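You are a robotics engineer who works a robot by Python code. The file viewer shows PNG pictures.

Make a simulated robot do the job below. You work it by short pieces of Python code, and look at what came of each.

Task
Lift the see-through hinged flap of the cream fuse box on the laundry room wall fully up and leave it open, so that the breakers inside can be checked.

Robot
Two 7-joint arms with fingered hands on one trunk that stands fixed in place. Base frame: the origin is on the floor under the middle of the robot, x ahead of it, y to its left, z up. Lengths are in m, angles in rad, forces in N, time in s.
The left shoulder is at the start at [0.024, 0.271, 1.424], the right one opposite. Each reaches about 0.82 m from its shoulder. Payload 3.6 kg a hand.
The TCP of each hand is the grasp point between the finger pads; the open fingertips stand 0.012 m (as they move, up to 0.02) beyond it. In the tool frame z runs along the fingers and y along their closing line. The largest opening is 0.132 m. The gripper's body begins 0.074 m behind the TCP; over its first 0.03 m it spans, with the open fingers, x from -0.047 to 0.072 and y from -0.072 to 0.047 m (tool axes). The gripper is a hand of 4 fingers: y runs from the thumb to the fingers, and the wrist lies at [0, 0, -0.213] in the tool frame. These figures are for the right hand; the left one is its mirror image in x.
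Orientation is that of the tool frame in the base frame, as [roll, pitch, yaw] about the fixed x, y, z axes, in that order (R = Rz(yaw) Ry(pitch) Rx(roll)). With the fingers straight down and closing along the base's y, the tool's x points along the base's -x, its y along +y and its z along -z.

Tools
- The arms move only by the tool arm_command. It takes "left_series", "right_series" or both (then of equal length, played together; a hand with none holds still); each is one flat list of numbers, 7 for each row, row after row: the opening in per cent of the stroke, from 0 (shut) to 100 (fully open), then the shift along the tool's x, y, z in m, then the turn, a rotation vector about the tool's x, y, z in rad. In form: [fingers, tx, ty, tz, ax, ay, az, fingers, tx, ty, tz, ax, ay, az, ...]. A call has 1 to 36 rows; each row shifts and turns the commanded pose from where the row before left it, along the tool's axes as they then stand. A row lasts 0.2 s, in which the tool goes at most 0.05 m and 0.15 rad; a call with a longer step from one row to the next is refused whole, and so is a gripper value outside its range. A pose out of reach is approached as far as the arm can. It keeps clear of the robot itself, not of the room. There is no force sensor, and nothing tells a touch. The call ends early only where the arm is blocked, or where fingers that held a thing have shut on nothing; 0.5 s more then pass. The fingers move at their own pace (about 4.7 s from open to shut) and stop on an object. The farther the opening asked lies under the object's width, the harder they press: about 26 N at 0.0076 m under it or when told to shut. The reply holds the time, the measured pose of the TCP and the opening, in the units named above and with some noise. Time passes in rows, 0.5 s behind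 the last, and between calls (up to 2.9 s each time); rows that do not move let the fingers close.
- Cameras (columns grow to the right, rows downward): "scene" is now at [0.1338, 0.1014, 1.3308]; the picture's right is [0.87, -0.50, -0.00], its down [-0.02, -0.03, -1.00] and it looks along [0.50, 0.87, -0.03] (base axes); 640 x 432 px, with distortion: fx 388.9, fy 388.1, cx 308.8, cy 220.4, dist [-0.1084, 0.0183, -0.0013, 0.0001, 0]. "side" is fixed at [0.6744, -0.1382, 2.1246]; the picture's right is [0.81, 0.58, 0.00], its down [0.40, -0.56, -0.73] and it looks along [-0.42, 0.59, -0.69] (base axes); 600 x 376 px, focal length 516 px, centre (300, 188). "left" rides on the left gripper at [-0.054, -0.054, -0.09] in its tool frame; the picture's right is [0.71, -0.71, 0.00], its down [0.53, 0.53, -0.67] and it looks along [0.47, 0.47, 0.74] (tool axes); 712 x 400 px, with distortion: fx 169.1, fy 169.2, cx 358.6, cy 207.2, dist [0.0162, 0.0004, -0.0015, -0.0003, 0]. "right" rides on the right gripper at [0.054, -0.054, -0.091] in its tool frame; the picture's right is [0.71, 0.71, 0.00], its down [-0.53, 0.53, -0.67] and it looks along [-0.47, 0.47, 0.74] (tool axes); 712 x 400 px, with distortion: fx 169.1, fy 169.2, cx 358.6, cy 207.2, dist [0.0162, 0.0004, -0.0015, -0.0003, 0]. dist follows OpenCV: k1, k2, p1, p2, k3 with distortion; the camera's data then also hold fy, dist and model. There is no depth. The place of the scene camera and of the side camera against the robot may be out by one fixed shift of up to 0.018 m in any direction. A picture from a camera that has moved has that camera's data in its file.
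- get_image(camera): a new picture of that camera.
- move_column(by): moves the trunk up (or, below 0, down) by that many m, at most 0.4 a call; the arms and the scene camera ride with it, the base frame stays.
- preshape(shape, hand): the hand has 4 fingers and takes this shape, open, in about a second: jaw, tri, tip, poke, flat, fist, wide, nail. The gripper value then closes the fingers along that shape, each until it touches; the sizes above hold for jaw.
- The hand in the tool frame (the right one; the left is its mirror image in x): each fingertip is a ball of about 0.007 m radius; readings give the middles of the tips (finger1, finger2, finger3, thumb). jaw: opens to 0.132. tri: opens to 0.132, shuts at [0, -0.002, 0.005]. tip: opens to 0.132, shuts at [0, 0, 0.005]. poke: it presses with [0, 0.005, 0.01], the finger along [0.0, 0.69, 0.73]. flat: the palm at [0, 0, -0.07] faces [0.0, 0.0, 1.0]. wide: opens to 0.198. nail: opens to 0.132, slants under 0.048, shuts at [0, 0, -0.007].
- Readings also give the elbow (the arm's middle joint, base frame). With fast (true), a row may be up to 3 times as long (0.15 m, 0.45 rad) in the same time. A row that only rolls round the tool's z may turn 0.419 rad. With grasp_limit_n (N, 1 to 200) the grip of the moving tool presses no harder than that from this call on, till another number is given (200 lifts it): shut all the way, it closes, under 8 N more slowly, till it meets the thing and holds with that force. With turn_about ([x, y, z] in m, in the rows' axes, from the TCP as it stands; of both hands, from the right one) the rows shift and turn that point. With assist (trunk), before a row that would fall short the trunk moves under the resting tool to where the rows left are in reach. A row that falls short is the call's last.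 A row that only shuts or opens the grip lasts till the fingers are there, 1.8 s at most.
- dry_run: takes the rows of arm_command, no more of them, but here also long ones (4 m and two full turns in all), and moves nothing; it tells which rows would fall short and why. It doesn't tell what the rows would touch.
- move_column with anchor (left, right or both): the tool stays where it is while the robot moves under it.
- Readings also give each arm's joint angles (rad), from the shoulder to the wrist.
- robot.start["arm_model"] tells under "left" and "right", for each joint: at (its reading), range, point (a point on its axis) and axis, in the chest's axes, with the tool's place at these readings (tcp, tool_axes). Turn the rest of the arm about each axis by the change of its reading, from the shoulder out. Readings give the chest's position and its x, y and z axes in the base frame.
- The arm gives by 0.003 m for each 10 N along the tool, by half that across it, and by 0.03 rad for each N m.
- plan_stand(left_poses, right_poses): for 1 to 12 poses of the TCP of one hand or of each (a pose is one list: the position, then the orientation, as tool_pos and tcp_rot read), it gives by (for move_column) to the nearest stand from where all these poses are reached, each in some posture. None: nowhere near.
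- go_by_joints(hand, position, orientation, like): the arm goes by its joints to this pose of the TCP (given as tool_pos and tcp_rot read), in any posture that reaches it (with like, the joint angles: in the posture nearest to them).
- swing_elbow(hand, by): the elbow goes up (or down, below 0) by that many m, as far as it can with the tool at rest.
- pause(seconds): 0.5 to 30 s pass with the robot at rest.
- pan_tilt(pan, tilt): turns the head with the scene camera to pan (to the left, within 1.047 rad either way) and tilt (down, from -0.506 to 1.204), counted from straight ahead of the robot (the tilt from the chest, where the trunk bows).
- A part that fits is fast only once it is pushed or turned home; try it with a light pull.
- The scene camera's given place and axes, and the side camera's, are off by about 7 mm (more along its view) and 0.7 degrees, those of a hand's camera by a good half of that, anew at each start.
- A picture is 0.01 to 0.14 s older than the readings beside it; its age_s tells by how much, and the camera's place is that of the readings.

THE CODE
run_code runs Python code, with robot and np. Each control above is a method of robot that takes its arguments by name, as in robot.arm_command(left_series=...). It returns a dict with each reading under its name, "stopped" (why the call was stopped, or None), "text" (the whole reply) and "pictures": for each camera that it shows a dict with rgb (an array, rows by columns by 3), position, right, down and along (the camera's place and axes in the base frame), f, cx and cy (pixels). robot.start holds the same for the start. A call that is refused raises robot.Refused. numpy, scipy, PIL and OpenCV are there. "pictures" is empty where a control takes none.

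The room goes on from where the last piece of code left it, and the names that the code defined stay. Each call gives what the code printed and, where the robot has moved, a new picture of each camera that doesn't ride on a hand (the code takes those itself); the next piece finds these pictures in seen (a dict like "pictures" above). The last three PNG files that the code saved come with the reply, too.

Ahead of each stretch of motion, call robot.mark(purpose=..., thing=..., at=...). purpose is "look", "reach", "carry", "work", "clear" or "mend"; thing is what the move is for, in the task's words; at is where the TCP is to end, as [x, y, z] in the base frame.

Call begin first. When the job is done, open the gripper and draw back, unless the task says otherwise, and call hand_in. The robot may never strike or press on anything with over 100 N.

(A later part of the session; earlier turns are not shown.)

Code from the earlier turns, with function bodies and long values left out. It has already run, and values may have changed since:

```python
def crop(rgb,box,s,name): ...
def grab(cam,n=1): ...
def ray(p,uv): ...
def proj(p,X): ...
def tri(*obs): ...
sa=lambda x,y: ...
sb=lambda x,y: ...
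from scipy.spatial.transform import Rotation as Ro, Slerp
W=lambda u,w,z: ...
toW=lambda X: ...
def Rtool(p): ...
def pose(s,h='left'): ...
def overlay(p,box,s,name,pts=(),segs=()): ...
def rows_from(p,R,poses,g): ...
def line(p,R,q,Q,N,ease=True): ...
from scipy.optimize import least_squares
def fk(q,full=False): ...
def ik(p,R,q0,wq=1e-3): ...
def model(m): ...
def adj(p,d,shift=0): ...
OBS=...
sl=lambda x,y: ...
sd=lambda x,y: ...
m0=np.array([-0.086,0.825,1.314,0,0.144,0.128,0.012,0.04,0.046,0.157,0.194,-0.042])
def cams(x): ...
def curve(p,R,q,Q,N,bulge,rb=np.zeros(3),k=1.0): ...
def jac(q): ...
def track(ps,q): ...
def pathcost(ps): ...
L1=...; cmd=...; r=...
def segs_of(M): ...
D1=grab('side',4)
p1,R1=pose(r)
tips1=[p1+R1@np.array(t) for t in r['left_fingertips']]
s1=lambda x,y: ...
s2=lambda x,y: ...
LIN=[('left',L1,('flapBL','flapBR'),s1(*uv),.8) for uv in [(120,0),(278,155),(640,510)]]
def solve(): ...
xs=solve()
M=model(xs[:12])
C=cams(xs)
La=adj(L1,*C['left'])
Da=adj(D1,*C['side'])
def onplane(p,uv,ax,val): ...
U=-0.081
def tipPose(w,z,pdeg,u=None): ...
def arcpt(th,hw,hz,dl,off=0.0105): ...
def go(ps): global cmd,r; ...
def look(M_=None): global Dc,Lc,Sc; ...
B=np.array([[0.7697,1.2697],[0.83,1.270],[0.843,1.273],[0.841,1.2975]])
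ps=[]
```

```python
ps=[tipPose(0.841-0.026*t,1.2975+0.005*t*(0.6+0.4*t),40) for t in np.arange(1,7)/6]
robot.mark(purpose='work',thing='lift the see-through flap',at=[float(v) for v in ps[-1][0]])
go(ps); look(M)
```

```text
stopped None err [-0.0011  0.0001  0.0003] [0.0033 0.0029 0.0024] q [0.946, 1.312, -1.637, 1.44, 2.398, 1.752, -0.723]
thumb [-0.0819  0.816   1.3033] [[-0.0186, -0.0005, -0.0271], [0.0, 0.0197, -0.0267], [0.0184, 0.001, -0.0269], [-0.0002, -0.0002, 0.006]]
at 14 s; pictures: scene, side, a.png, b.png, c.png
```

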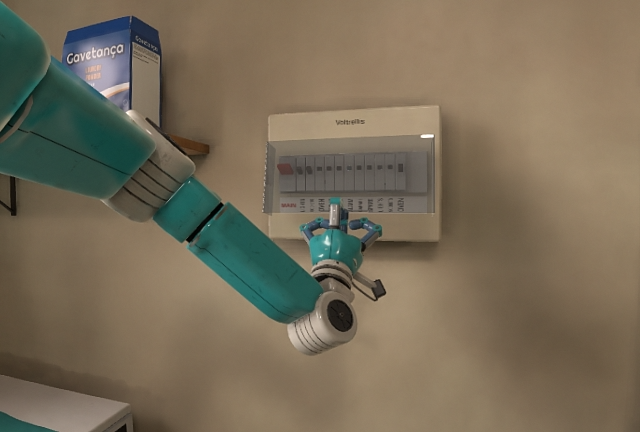

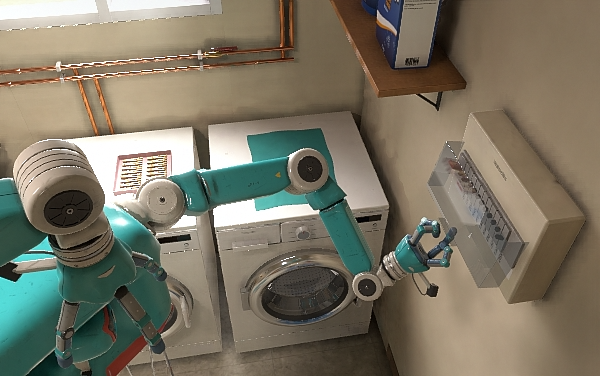

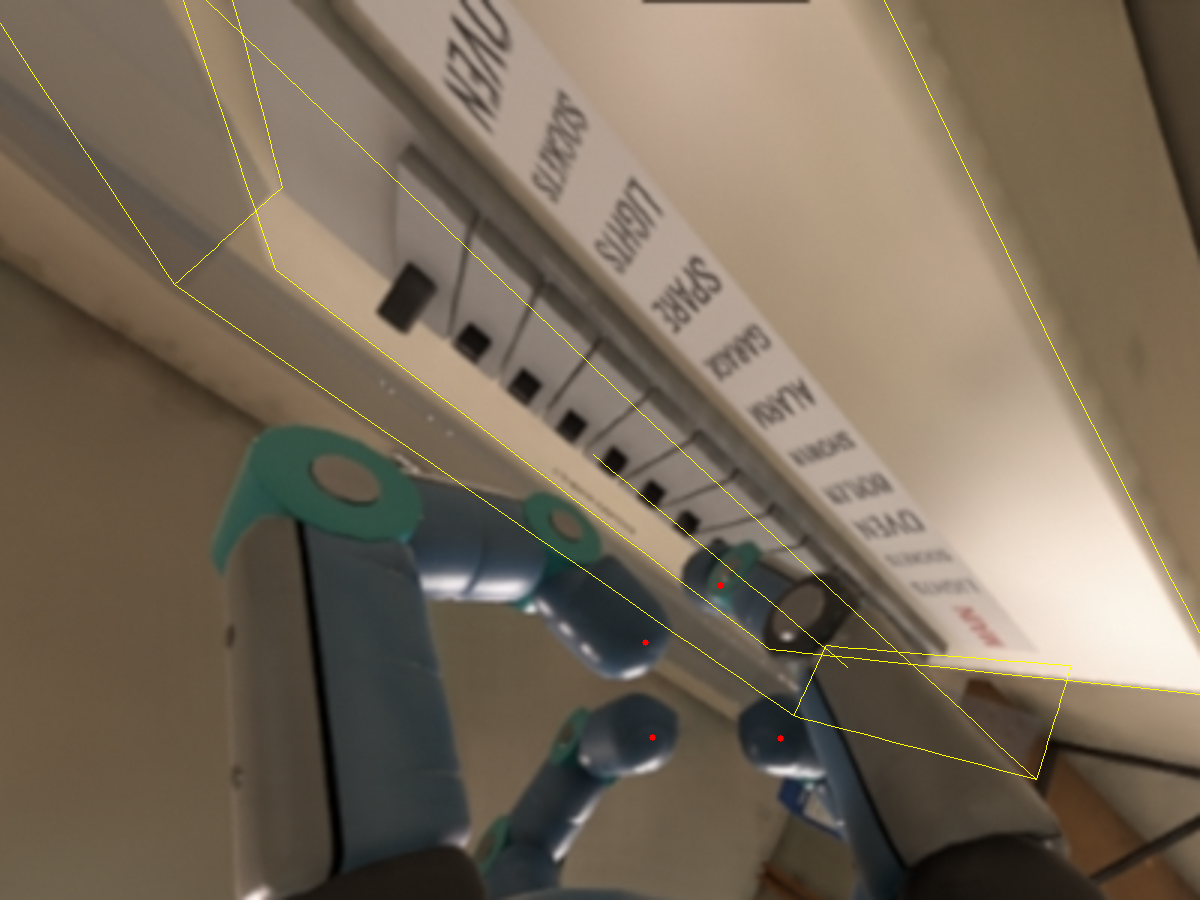

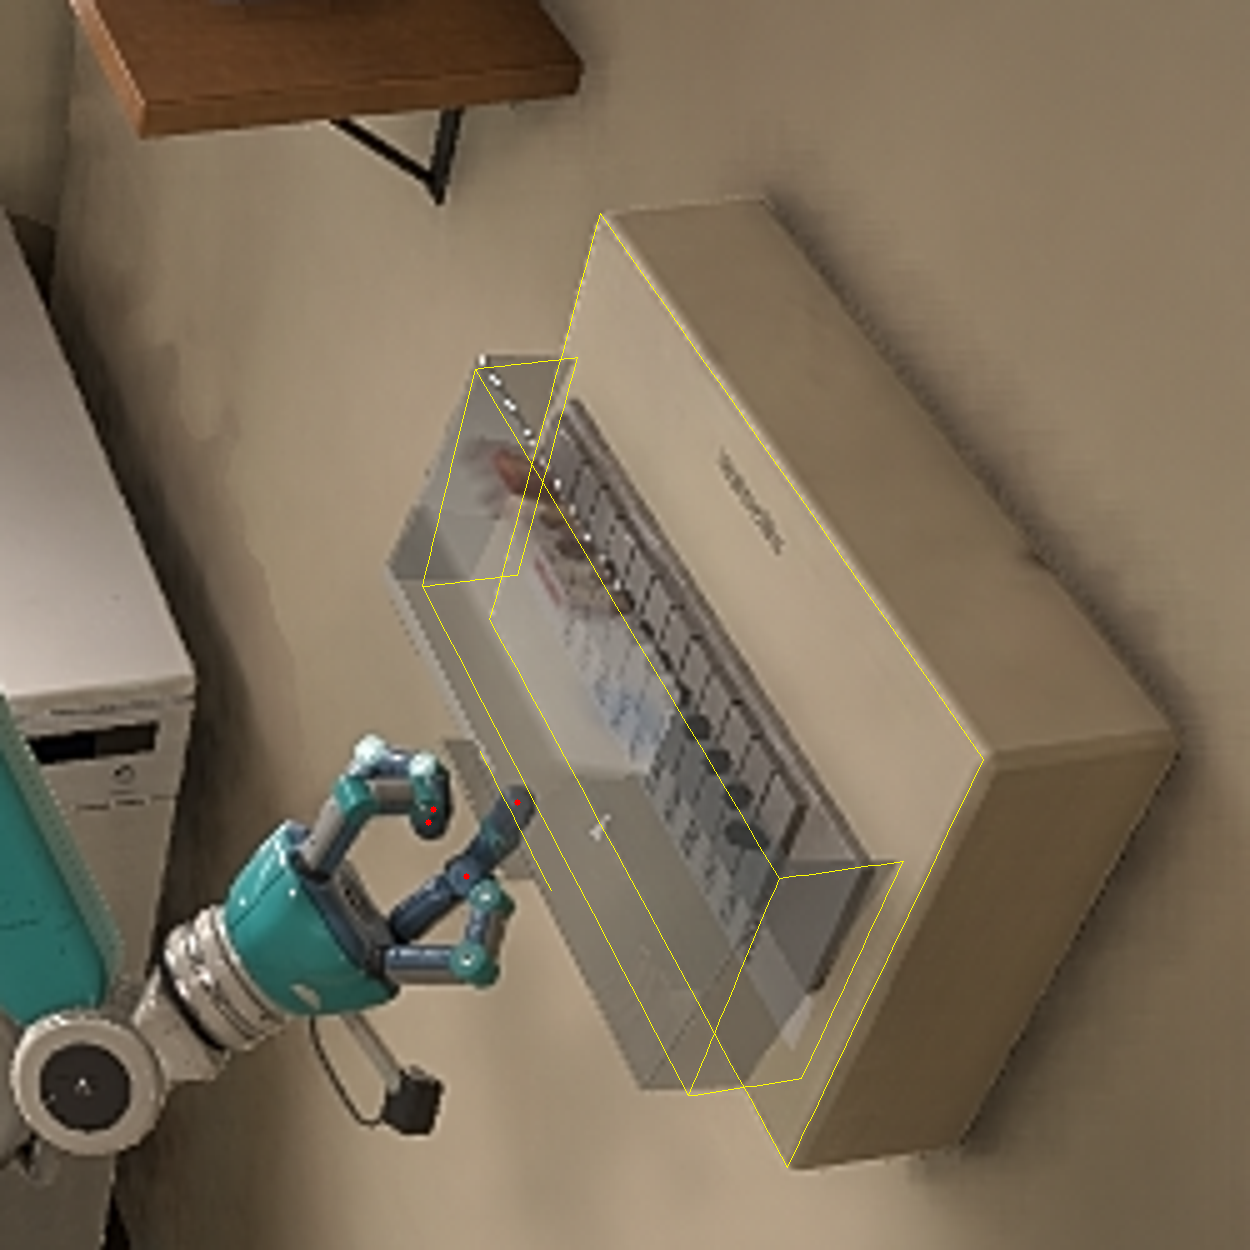

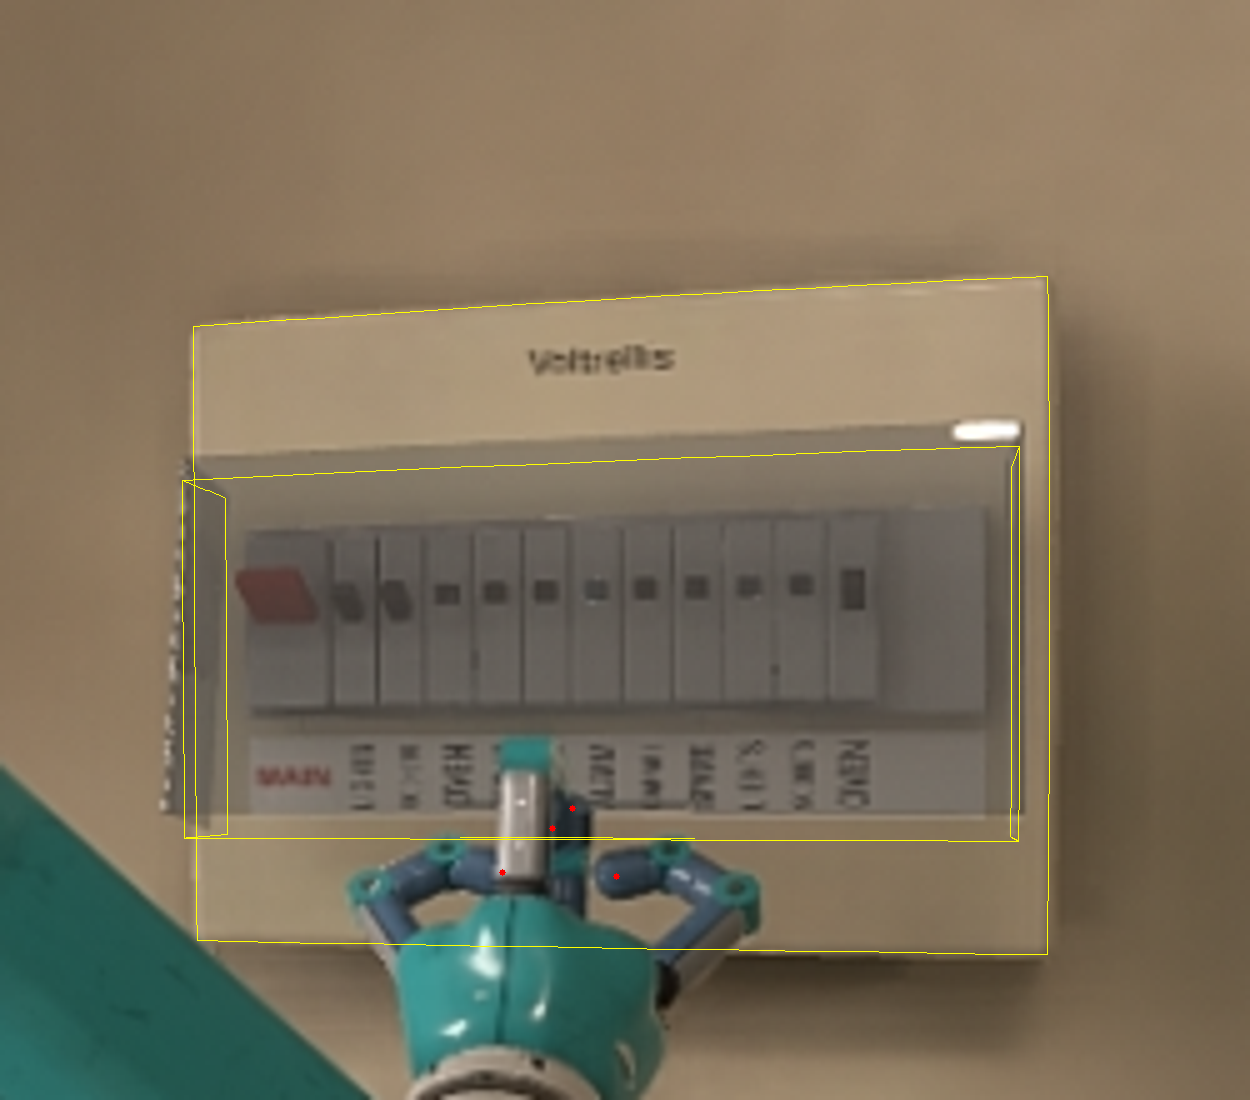

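```python
def Mrot(th,hw,hz):
    out={};t=np.radians(th)
    for k,X in M.items():
        if k.startswith('box'): out[k]=X; continue
        u,w,z=toW(X);a,b=w-hw,z-hz
        out[k]=W(u,hw+a*np.cos(t)+b*np.sin(t),hz-a*np.sin(t)+b*np.cos(t))
    return out
fd=lambda x,y:(350+x/5-.5,70+y/5-.5); fs=lambda x,y:(230+x/5-.5,50+y/5-.5)
HOBS=[[(Dc,'flapTL',fd(480,355)),(Dc,'flapBL',fd(385,568)),(Dc,'flapBR',fd(642,1088)),(Dc,'chBR',fd(745,1087)),(Dc,'lipL',fd(441,738)),(Dc,'lipR',fd(505,877)),(Dc,'chTR',fd(902,862)),(Dc,'flapTR',fd(790,862)),
 (Sc,'flapTL',fs(182,459)),(Sc,'flapTR',fs(1022,421)),(Sc,'flapBL',fs(161,813)),(Sc,'flapBR',fs(1024,813))]]
def fith():
    def res(x):
        r_=[]
        for i,ob in enumerate(HOBS):
            Mr=Mrot(x[2+i],x[0],x[1])
            for p,k,uv in ob: r_+=list(proj(p,Mr[k])[0]-uv)
        return np.array(r_)
    s=least_squares(res,np.r_[0.873,1.421,np.linspace(10,80,len(HOBS))],x_scale=np.r_[.01,.01,[5]*len(HOBS)]); print(s.x,np.abs(s.fun).max(),np.sqrt(np.diag(np.linalg.inv(s.jac.T@s.jac)))*.5); return s.x
h=fith()
def inflap(X,th,hw,hz):
    u,w,z=toW(X);a,b=w-hw,z-hz;t=-np.radians(th)
    return hw+a*np.cos(t)+b*np.sin(t)-0.829,hz-a*np.sin(t)+b*np.cos(t)-1.2925
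p,R=pose(r); print([np.round(inflap(p+R@np.array(t),h[2],h[0],h[1]),4) for t in r['left_fingertips']])
```

```text
[ 0.875   1.4195 10.2109] 1.6287463769083956 [0.0023 0.0031 0.3325]
[array([-0.0124, -0.0234]), array([-0.0277, -0.0101]), array([-0.0136, -0.0223]), array([0.0085, 0.0022])]
at 14 s; pictures: none, as the robot has not moved
```

```python
HW,HZ=0.8745,1.420
ths=np.r_[13,17,np.arange(22,76,5.3),78,80]
dl=lambda t:0.002+0.011*min(1,(t-10)/35)
ps=[tipPose(*arcpt(t,HW,HZ,dl(t),0.009),40) for t in ths]
t=robot.dry_run(left_series=rows_from(*cmd,ps,100))['text']; print(t)
if t.startswith('every row'):
    robot.mark(purpose='work',thing='lift the see-through flap',at=[float(v) for v in ps[-1][0]])
    go(ps); look(Mrot(80,HW,HZ))
```

```text
every row is in reach
left fingertips at the last pose, as now bent (base frame): [[0.472, 0.561, 1.416], [0.45, 0.565, 1.432], [0.445, 0.588, 1.416], [0.477, 0.592, 1.437]]
stopped None err [-0.0017  0.     -0.0002] [0.0013 0.0036 0.0017] q [1.082, 1.639, -1.515, 1.946, 2.428, 1.726, -1.023]
thumb [-0.0823  0.7553  1.4353] [[-0.0186, -0.0005, -0.0271], [0.0, 0.0197, -0.0267], [0.0184, 0.001, -0.0269], [-0.0004, -0.0003, 0.0046]]
code3:15: RuntimeWarning: invalid value encountered in cast
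  q=f(np.linspace(a,b,20)); cv2.polylines(im,[q.astype(np.int32)],False,(255,255,0),1)
at 17 s; pictures: scene, side, a.png, b.png, c.png
```

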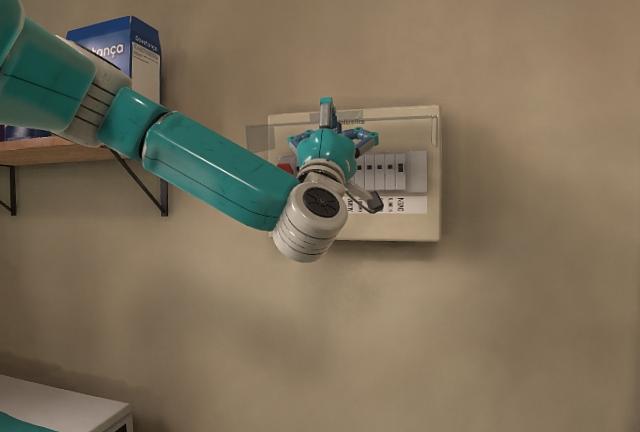

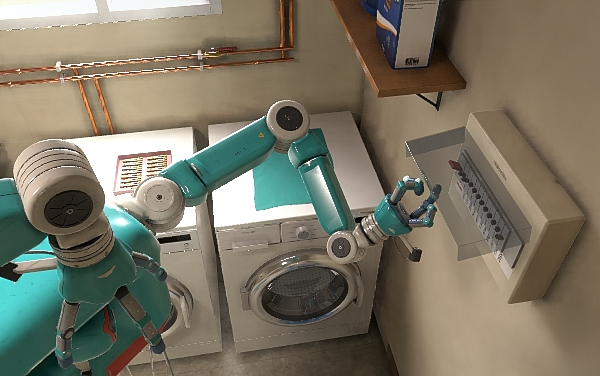

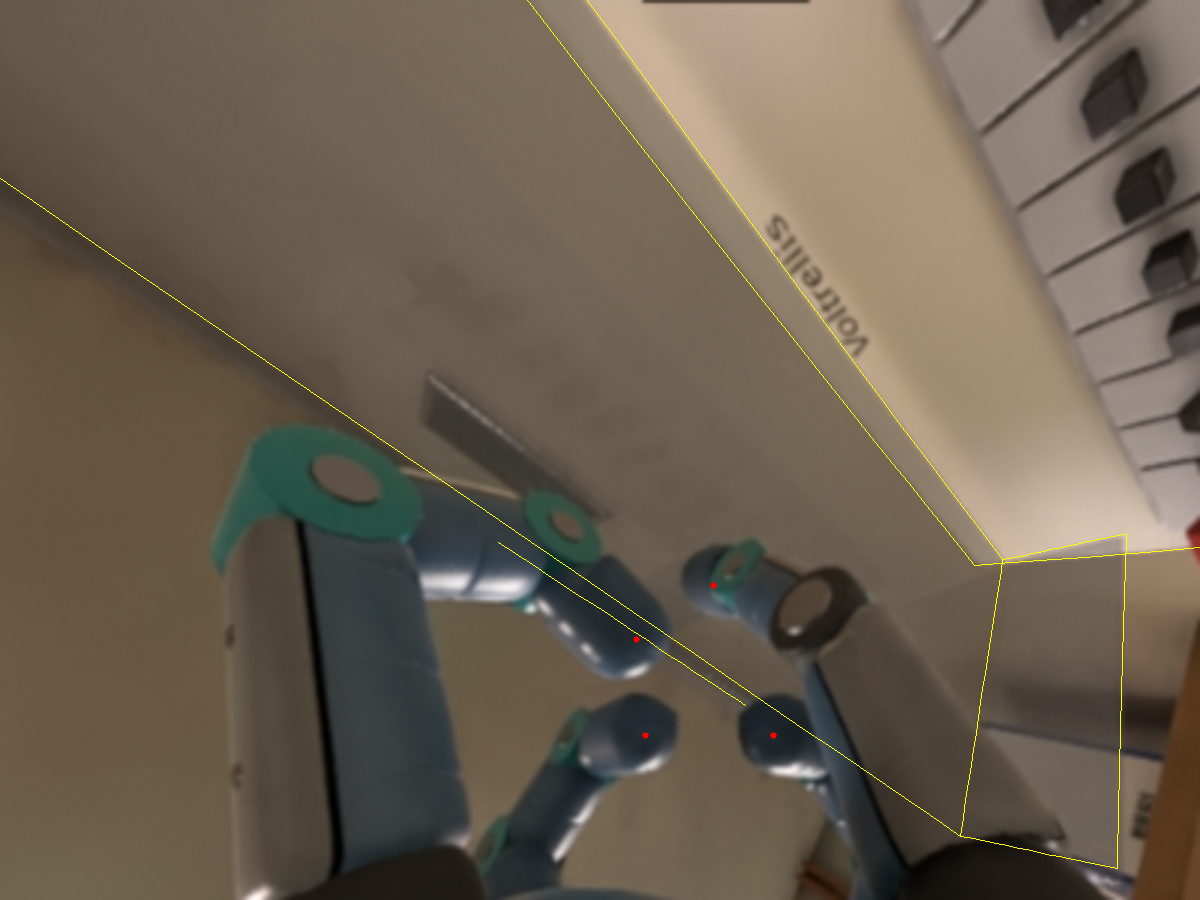

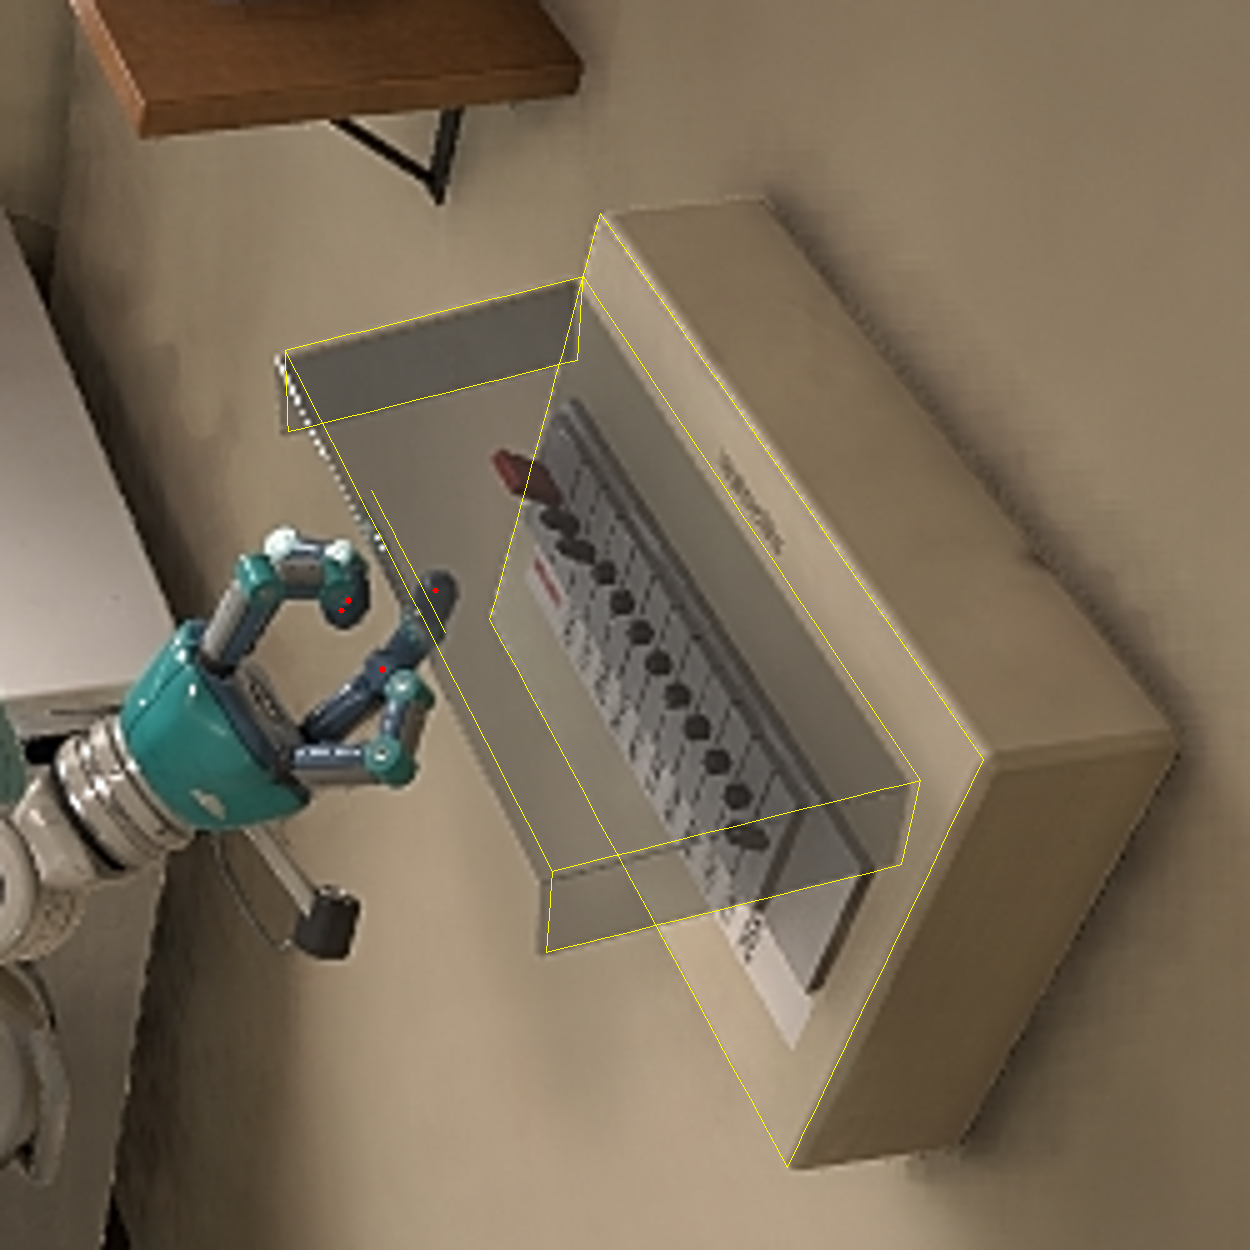

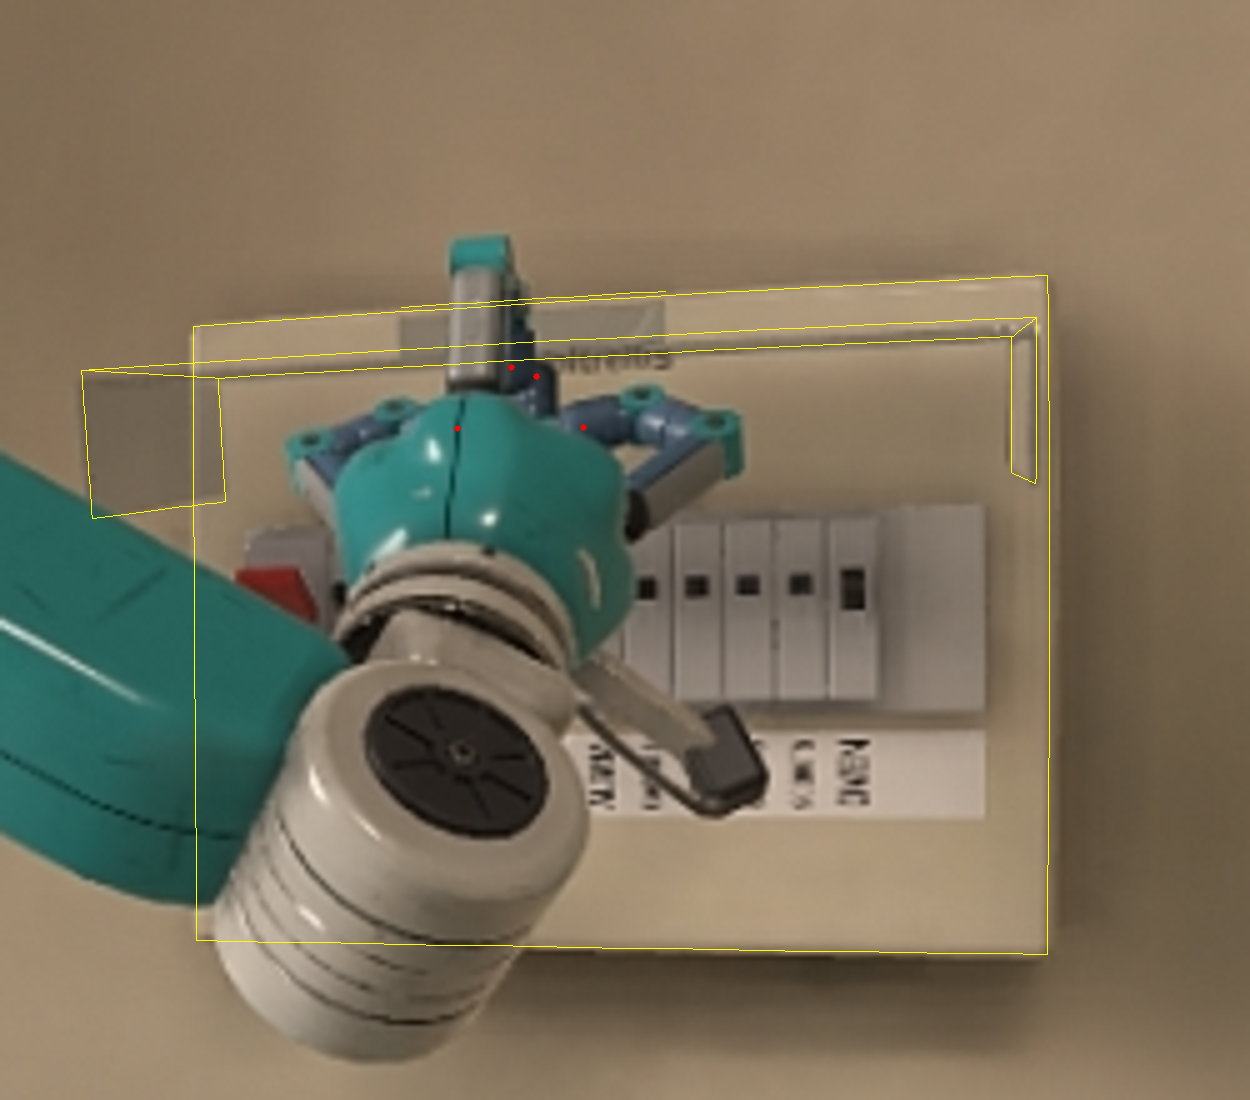

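```python
HOBS.append([(Dc,'flapTL',fd(579,280)),(Dc,'flapBL',fd(277,356)),(Dc,'flapBR',fd(543,880)),(Dc,'chBR',fd(539,955)),(Dc,'chBL',fd(281,433)),(Dc,'flapTR',fd(916,783)),
 (Sc,'flapBL',fs(80,374)),(Sc,'chBL',fs(90,518)),(Sc,'lipL',fs(398,314)),(Sc,'lipR',fs(665,297))])
h=fith(); HW,HZ=h[:2]
p,R=pose(r); tf=inflap(p+R@np.array(r['left_fingertips'][3]),h[-1],HW,HZ); print(tf)
tc=inflap(cmd[0]+cmd[1]@np.array([0,0,.005]),h[-1],HW,HZ); print(tc)
th_now=h[-1]
def step(to,N):
    global th_now
    ps=[tipPose(*arcpt(t,HW,HZ,tc[1],tc[0]),40) for t in np.linspace(th_now,to,N+1)[1:]]
    robot.mark(purpose='work',thing='lift the see-through flap fully up',at=[float(v) for v in ps[-1][0]])
    go(ps); th_now=to
step(91,4); look(Mrot(91,HW,HZ))
```

```text
[ 0.8729  1.4209 10.2067 79.6016] 1.7554697542865938 [0.0006 0.0005 0.2148 0.4245]
(np.float64(0.008448133482300335), np.float64(0.015337506426432723))
(np.float64(0.007737258173057149), np.float64(0.015565348181633354))
stopped None err [-0.0011  0.0006  0.0003] [0.0013 0.0036 0.0017] q [1.112, 1.667, -1.485, 1.946, 2.456, 1.672, -1.045]
thumb [-0.0817  0.7612  1.4588] [[-0.0186, -0.0005, -0.0271], [0.0, 0.0197, -0.0267], [0.0184, 0.001, -0.0269], [-0.0004, -0.0003, 0.0046]]
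at 18 s; pictures: scene, side, a.png, b.png, c.png
```

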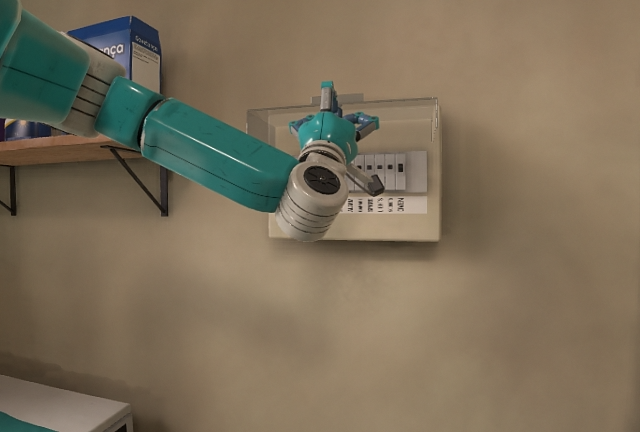

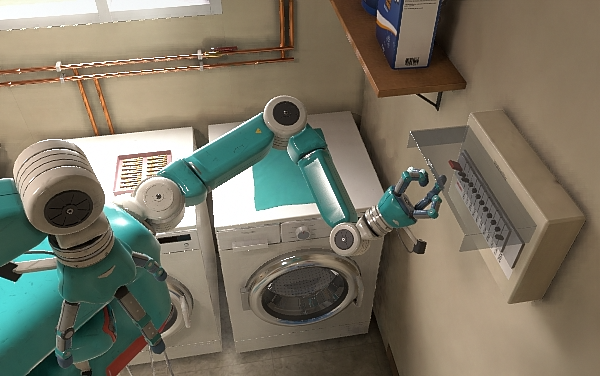

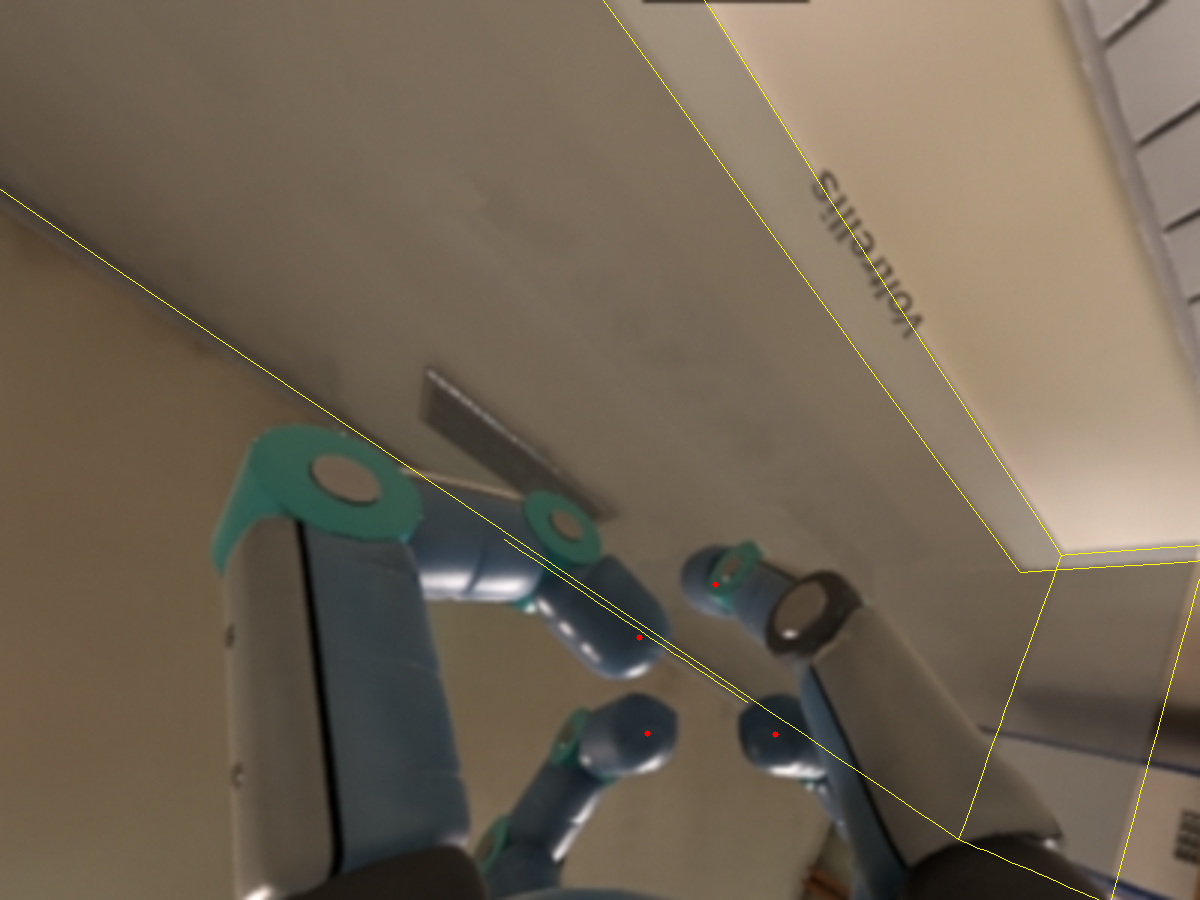

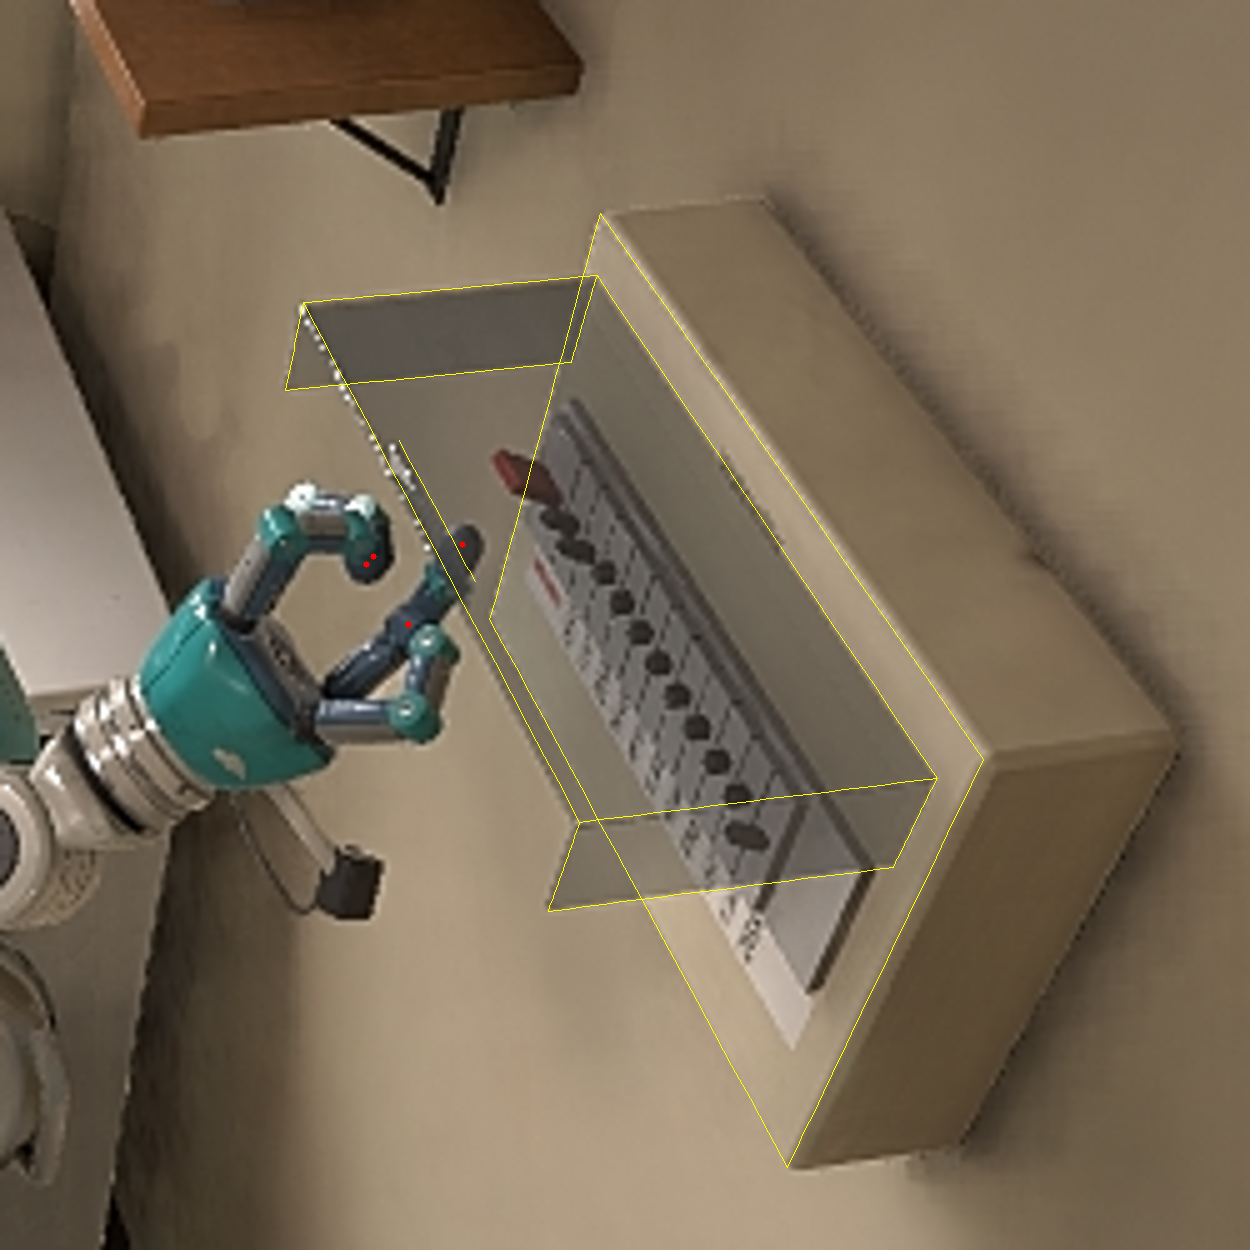

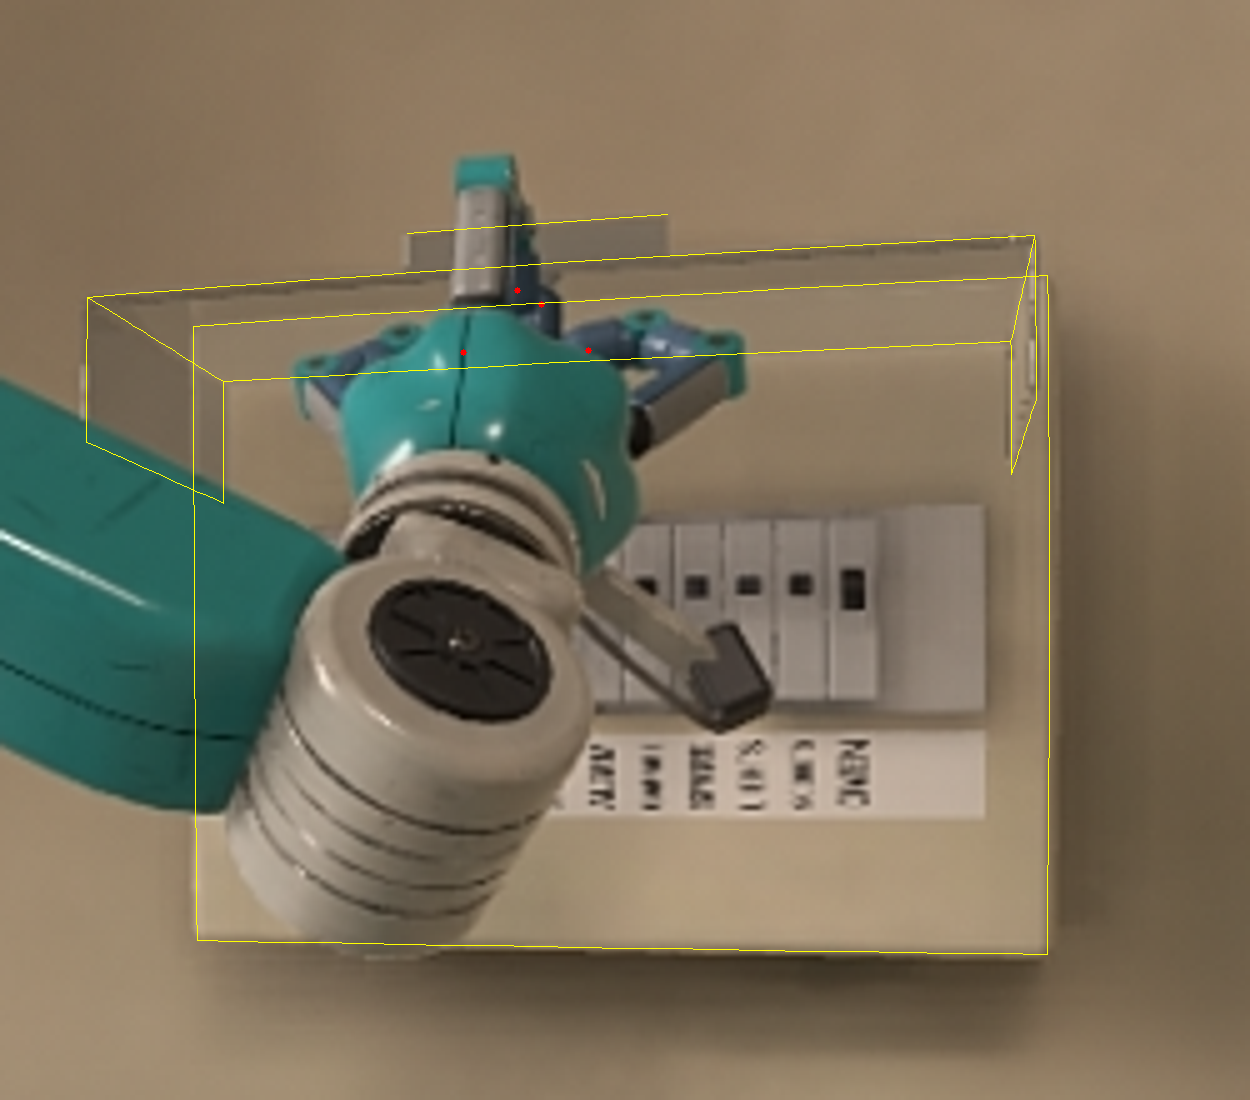

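```python
def lag():
    p,R=pose(r); return inflap(p+R@np.array(r['left_fingertips'][3]),th_now,HW,HZ)[0]-tc[0]
print(lag())
for to in (96,101,106):
    step(to,2); print(to,'lag',lag())
    if lag()>0.002 or r['stopped']: break
look(Mrot(th_now,HW,HZ))
```

```text
0.0001491059160637631
stopped None err [-0.0009  0.0004  0.0001] [0.0033 0.0029 0.0024] q [1.124, 1.677, -1.471, 1.937, 2.468, 1.642, -1.051]
thumb [-0.0816  0.7652  1.4704] [[-0.0186, -0.0005, -0.0271], [0.0, 0.0197, -0.0267], [0.0184, 0.001, -0.0269], [-0.0003, 0.0011, 0.0064]]
96 lag -0.0018979186451570929
stopped None err [-0.0017 -0.001  -0.0012] [0.0063 0.0042 0.0009] q [1.136, 1.682, -1.461, 1.93, 2.478, 1.62, -1.059]
thumb [-0.0826  0.768   1.4769] [[-0.0186, -0.0005, -0.0271], [0.0, 0.0197, -0.0267], [0.0184, 0.001, -0.0269], [-0.0001, 0.0002, 0.0051]]
101 lag 0.0011571648393947642
stopped None err [-0.0014 -0.0018 -0.0106] [ 0.0174 -0.0022  0.0086] q [1.138, 1.684, -1.457, 1.927, 2.491, 1.602, -1.063]
thumb [-0.0821  0.7694  1.4759] [[-0.0186, -0.0005, -0.0271], [0.0, 0.0197, -0.0267], [0.0184, 0.001, -0.0269], [-0.0003, 0.0019, 0.0024]]
106 lag 0.0117769816883605
at 21 s; pictures: scene, side, a.png, b.png, c.png
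```

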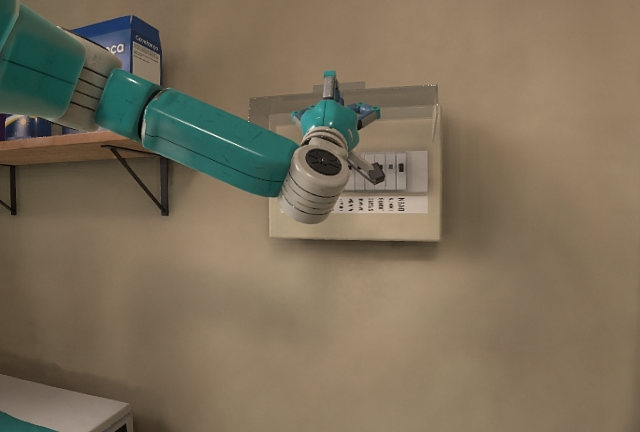

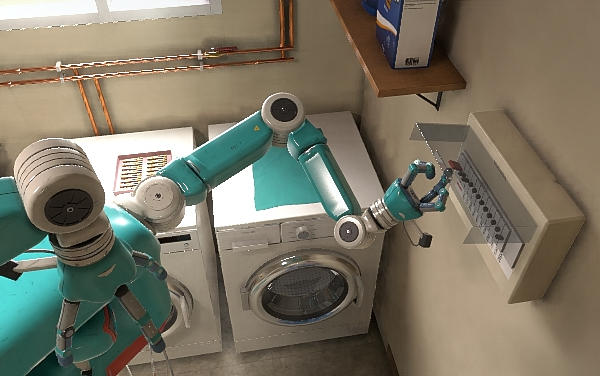

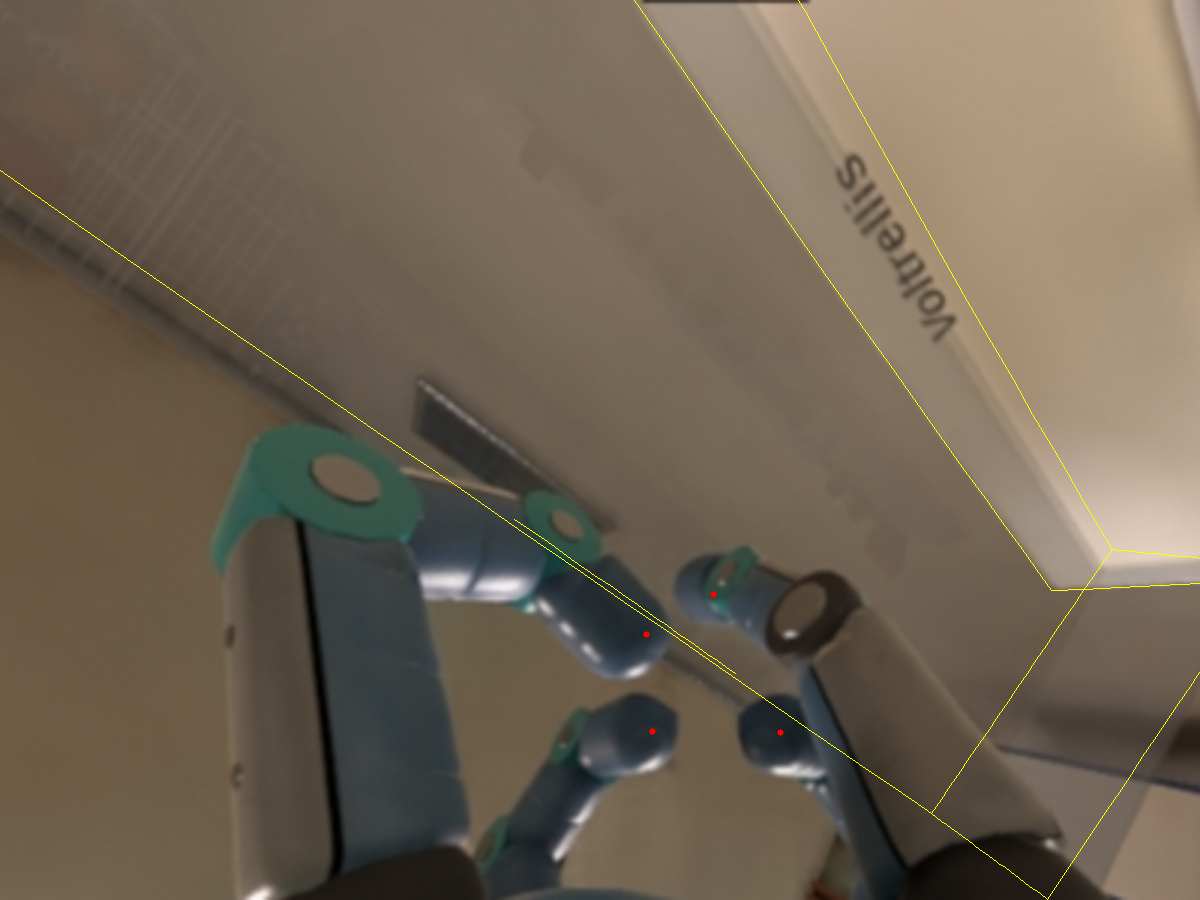

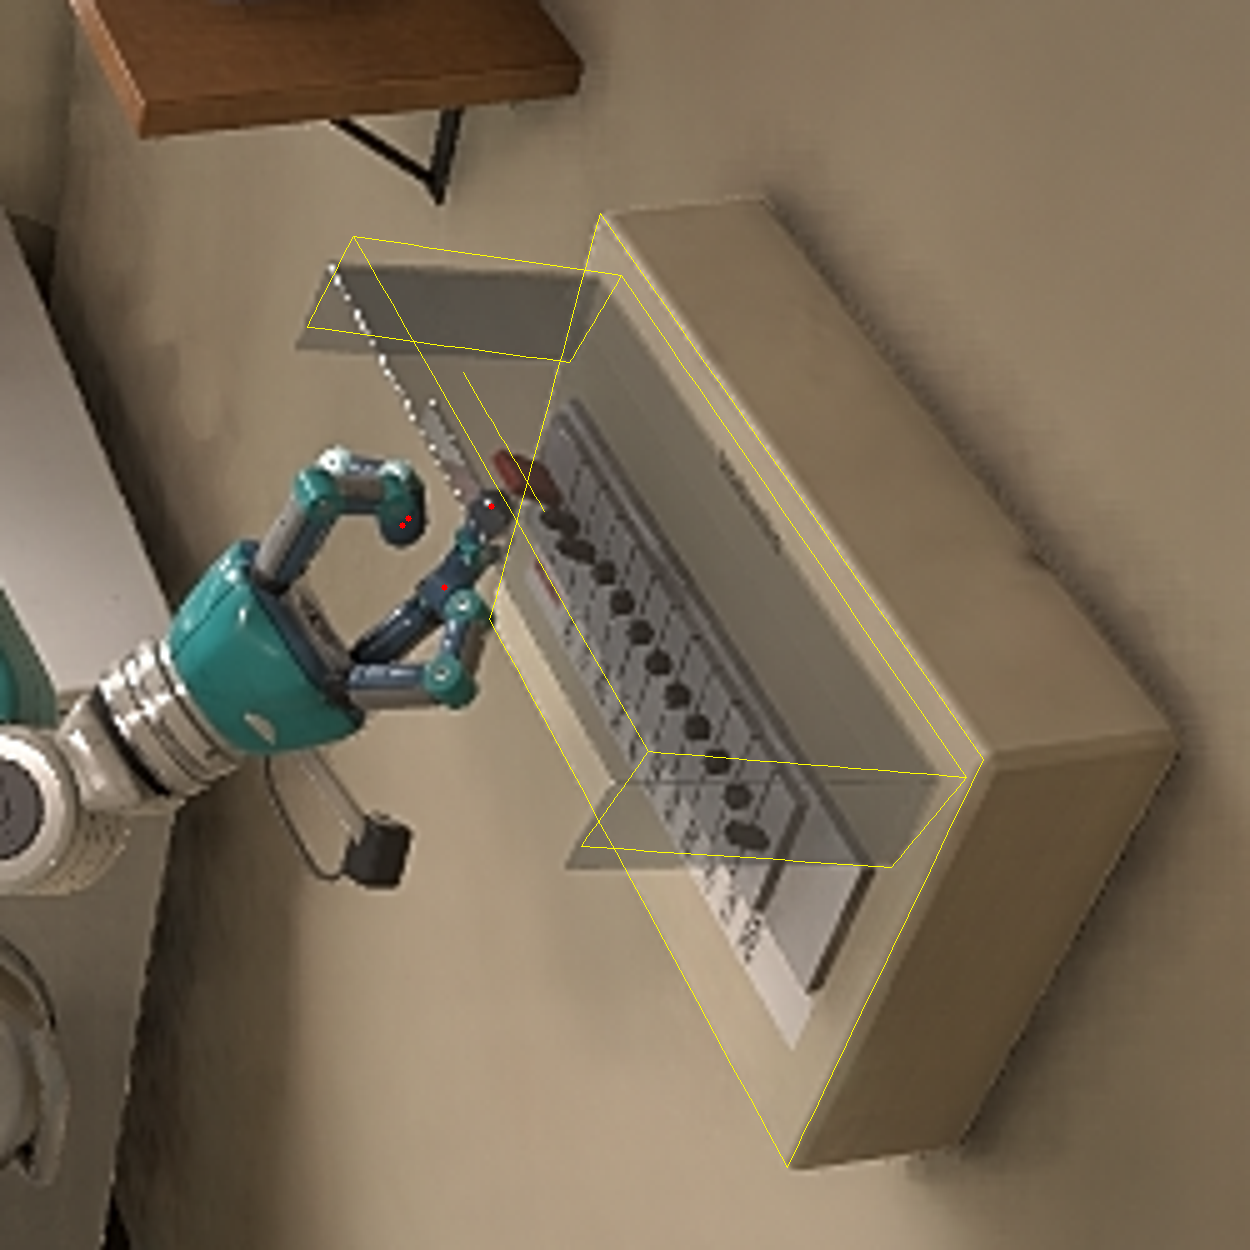

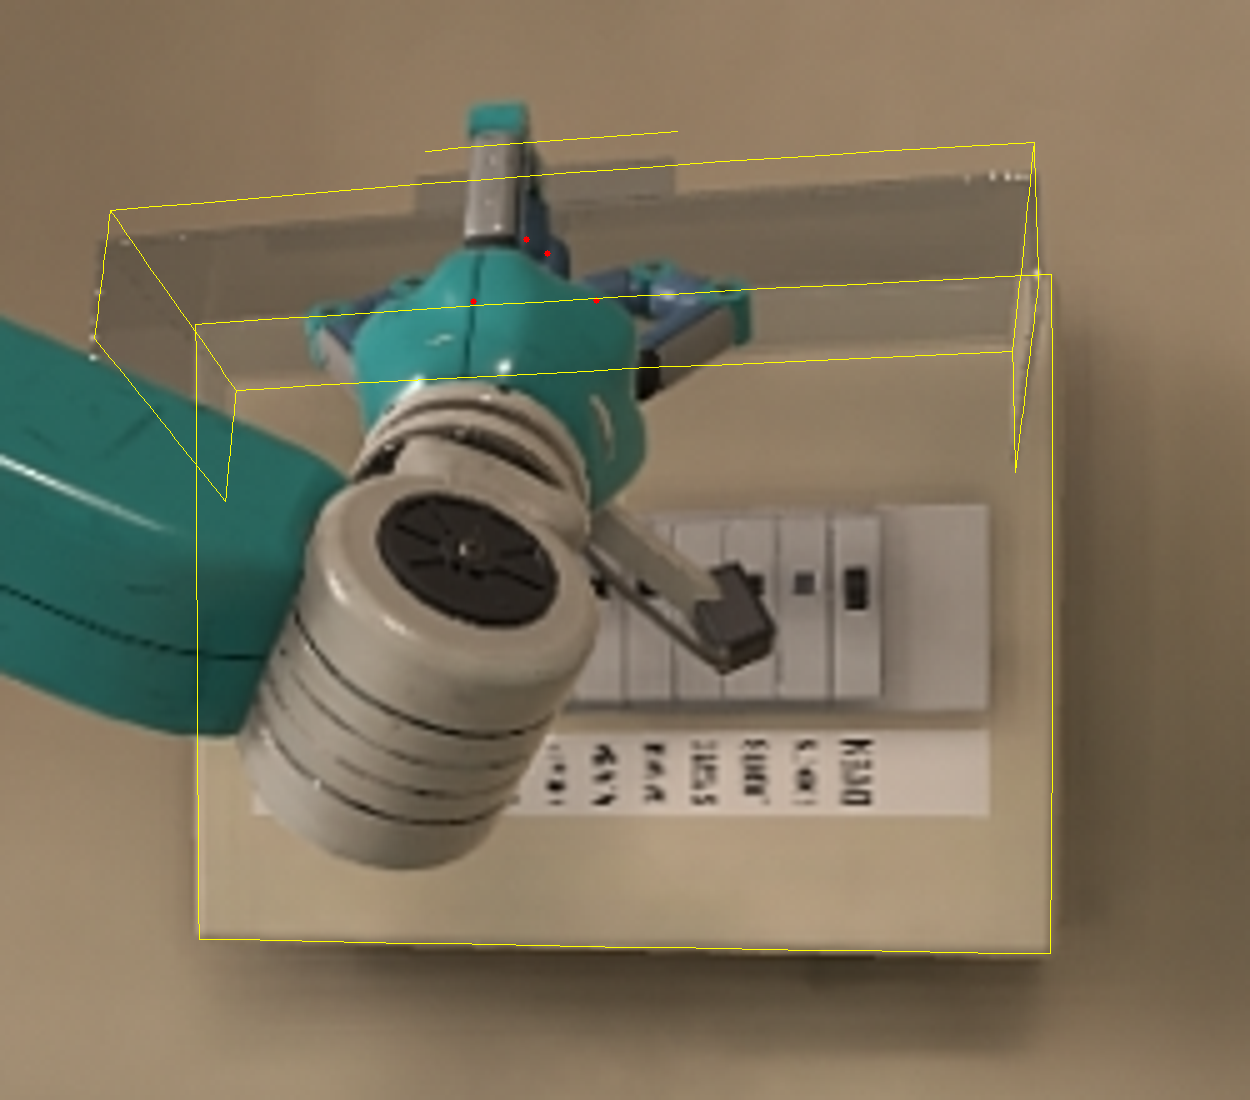

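```python
w1,z1=arcpt(100,HW,HZ,tc[1],tc[0])
ps=[tipPose(*arcpt(103,HW,HZ,tc[1],tc[0]),40),tipPose(w1,z1,40),tipPose(w1-0.004,z1-0.006,40),tipPose(w1-0.009,z1-0.012,40)]
robot.mark(purpose='clear',thing='see-through flap, left open',at=[float(v) for v in ps[-1][0]])
go(ps); look(Mrot(100,HW,HZ))
```

```text
stopped None err [-0.0014 -0.0007  0.0013] [0.0013 0.0036 0.0017] q [1.105, 1.677, -1.463, 1.958, 2.459, 1.665, -1.058]
thumb [-0.0827  0.7587  1.4653] [[-0.0186, -0.0005, -0.0271], [0.0, 0.0197, -0.0267], [0.0184, 0.001, -0.0269], [0.0003, -0.0002, 0.0053]]
at 22 s; pictures: scene, side, a.png, b.png, c.png
```

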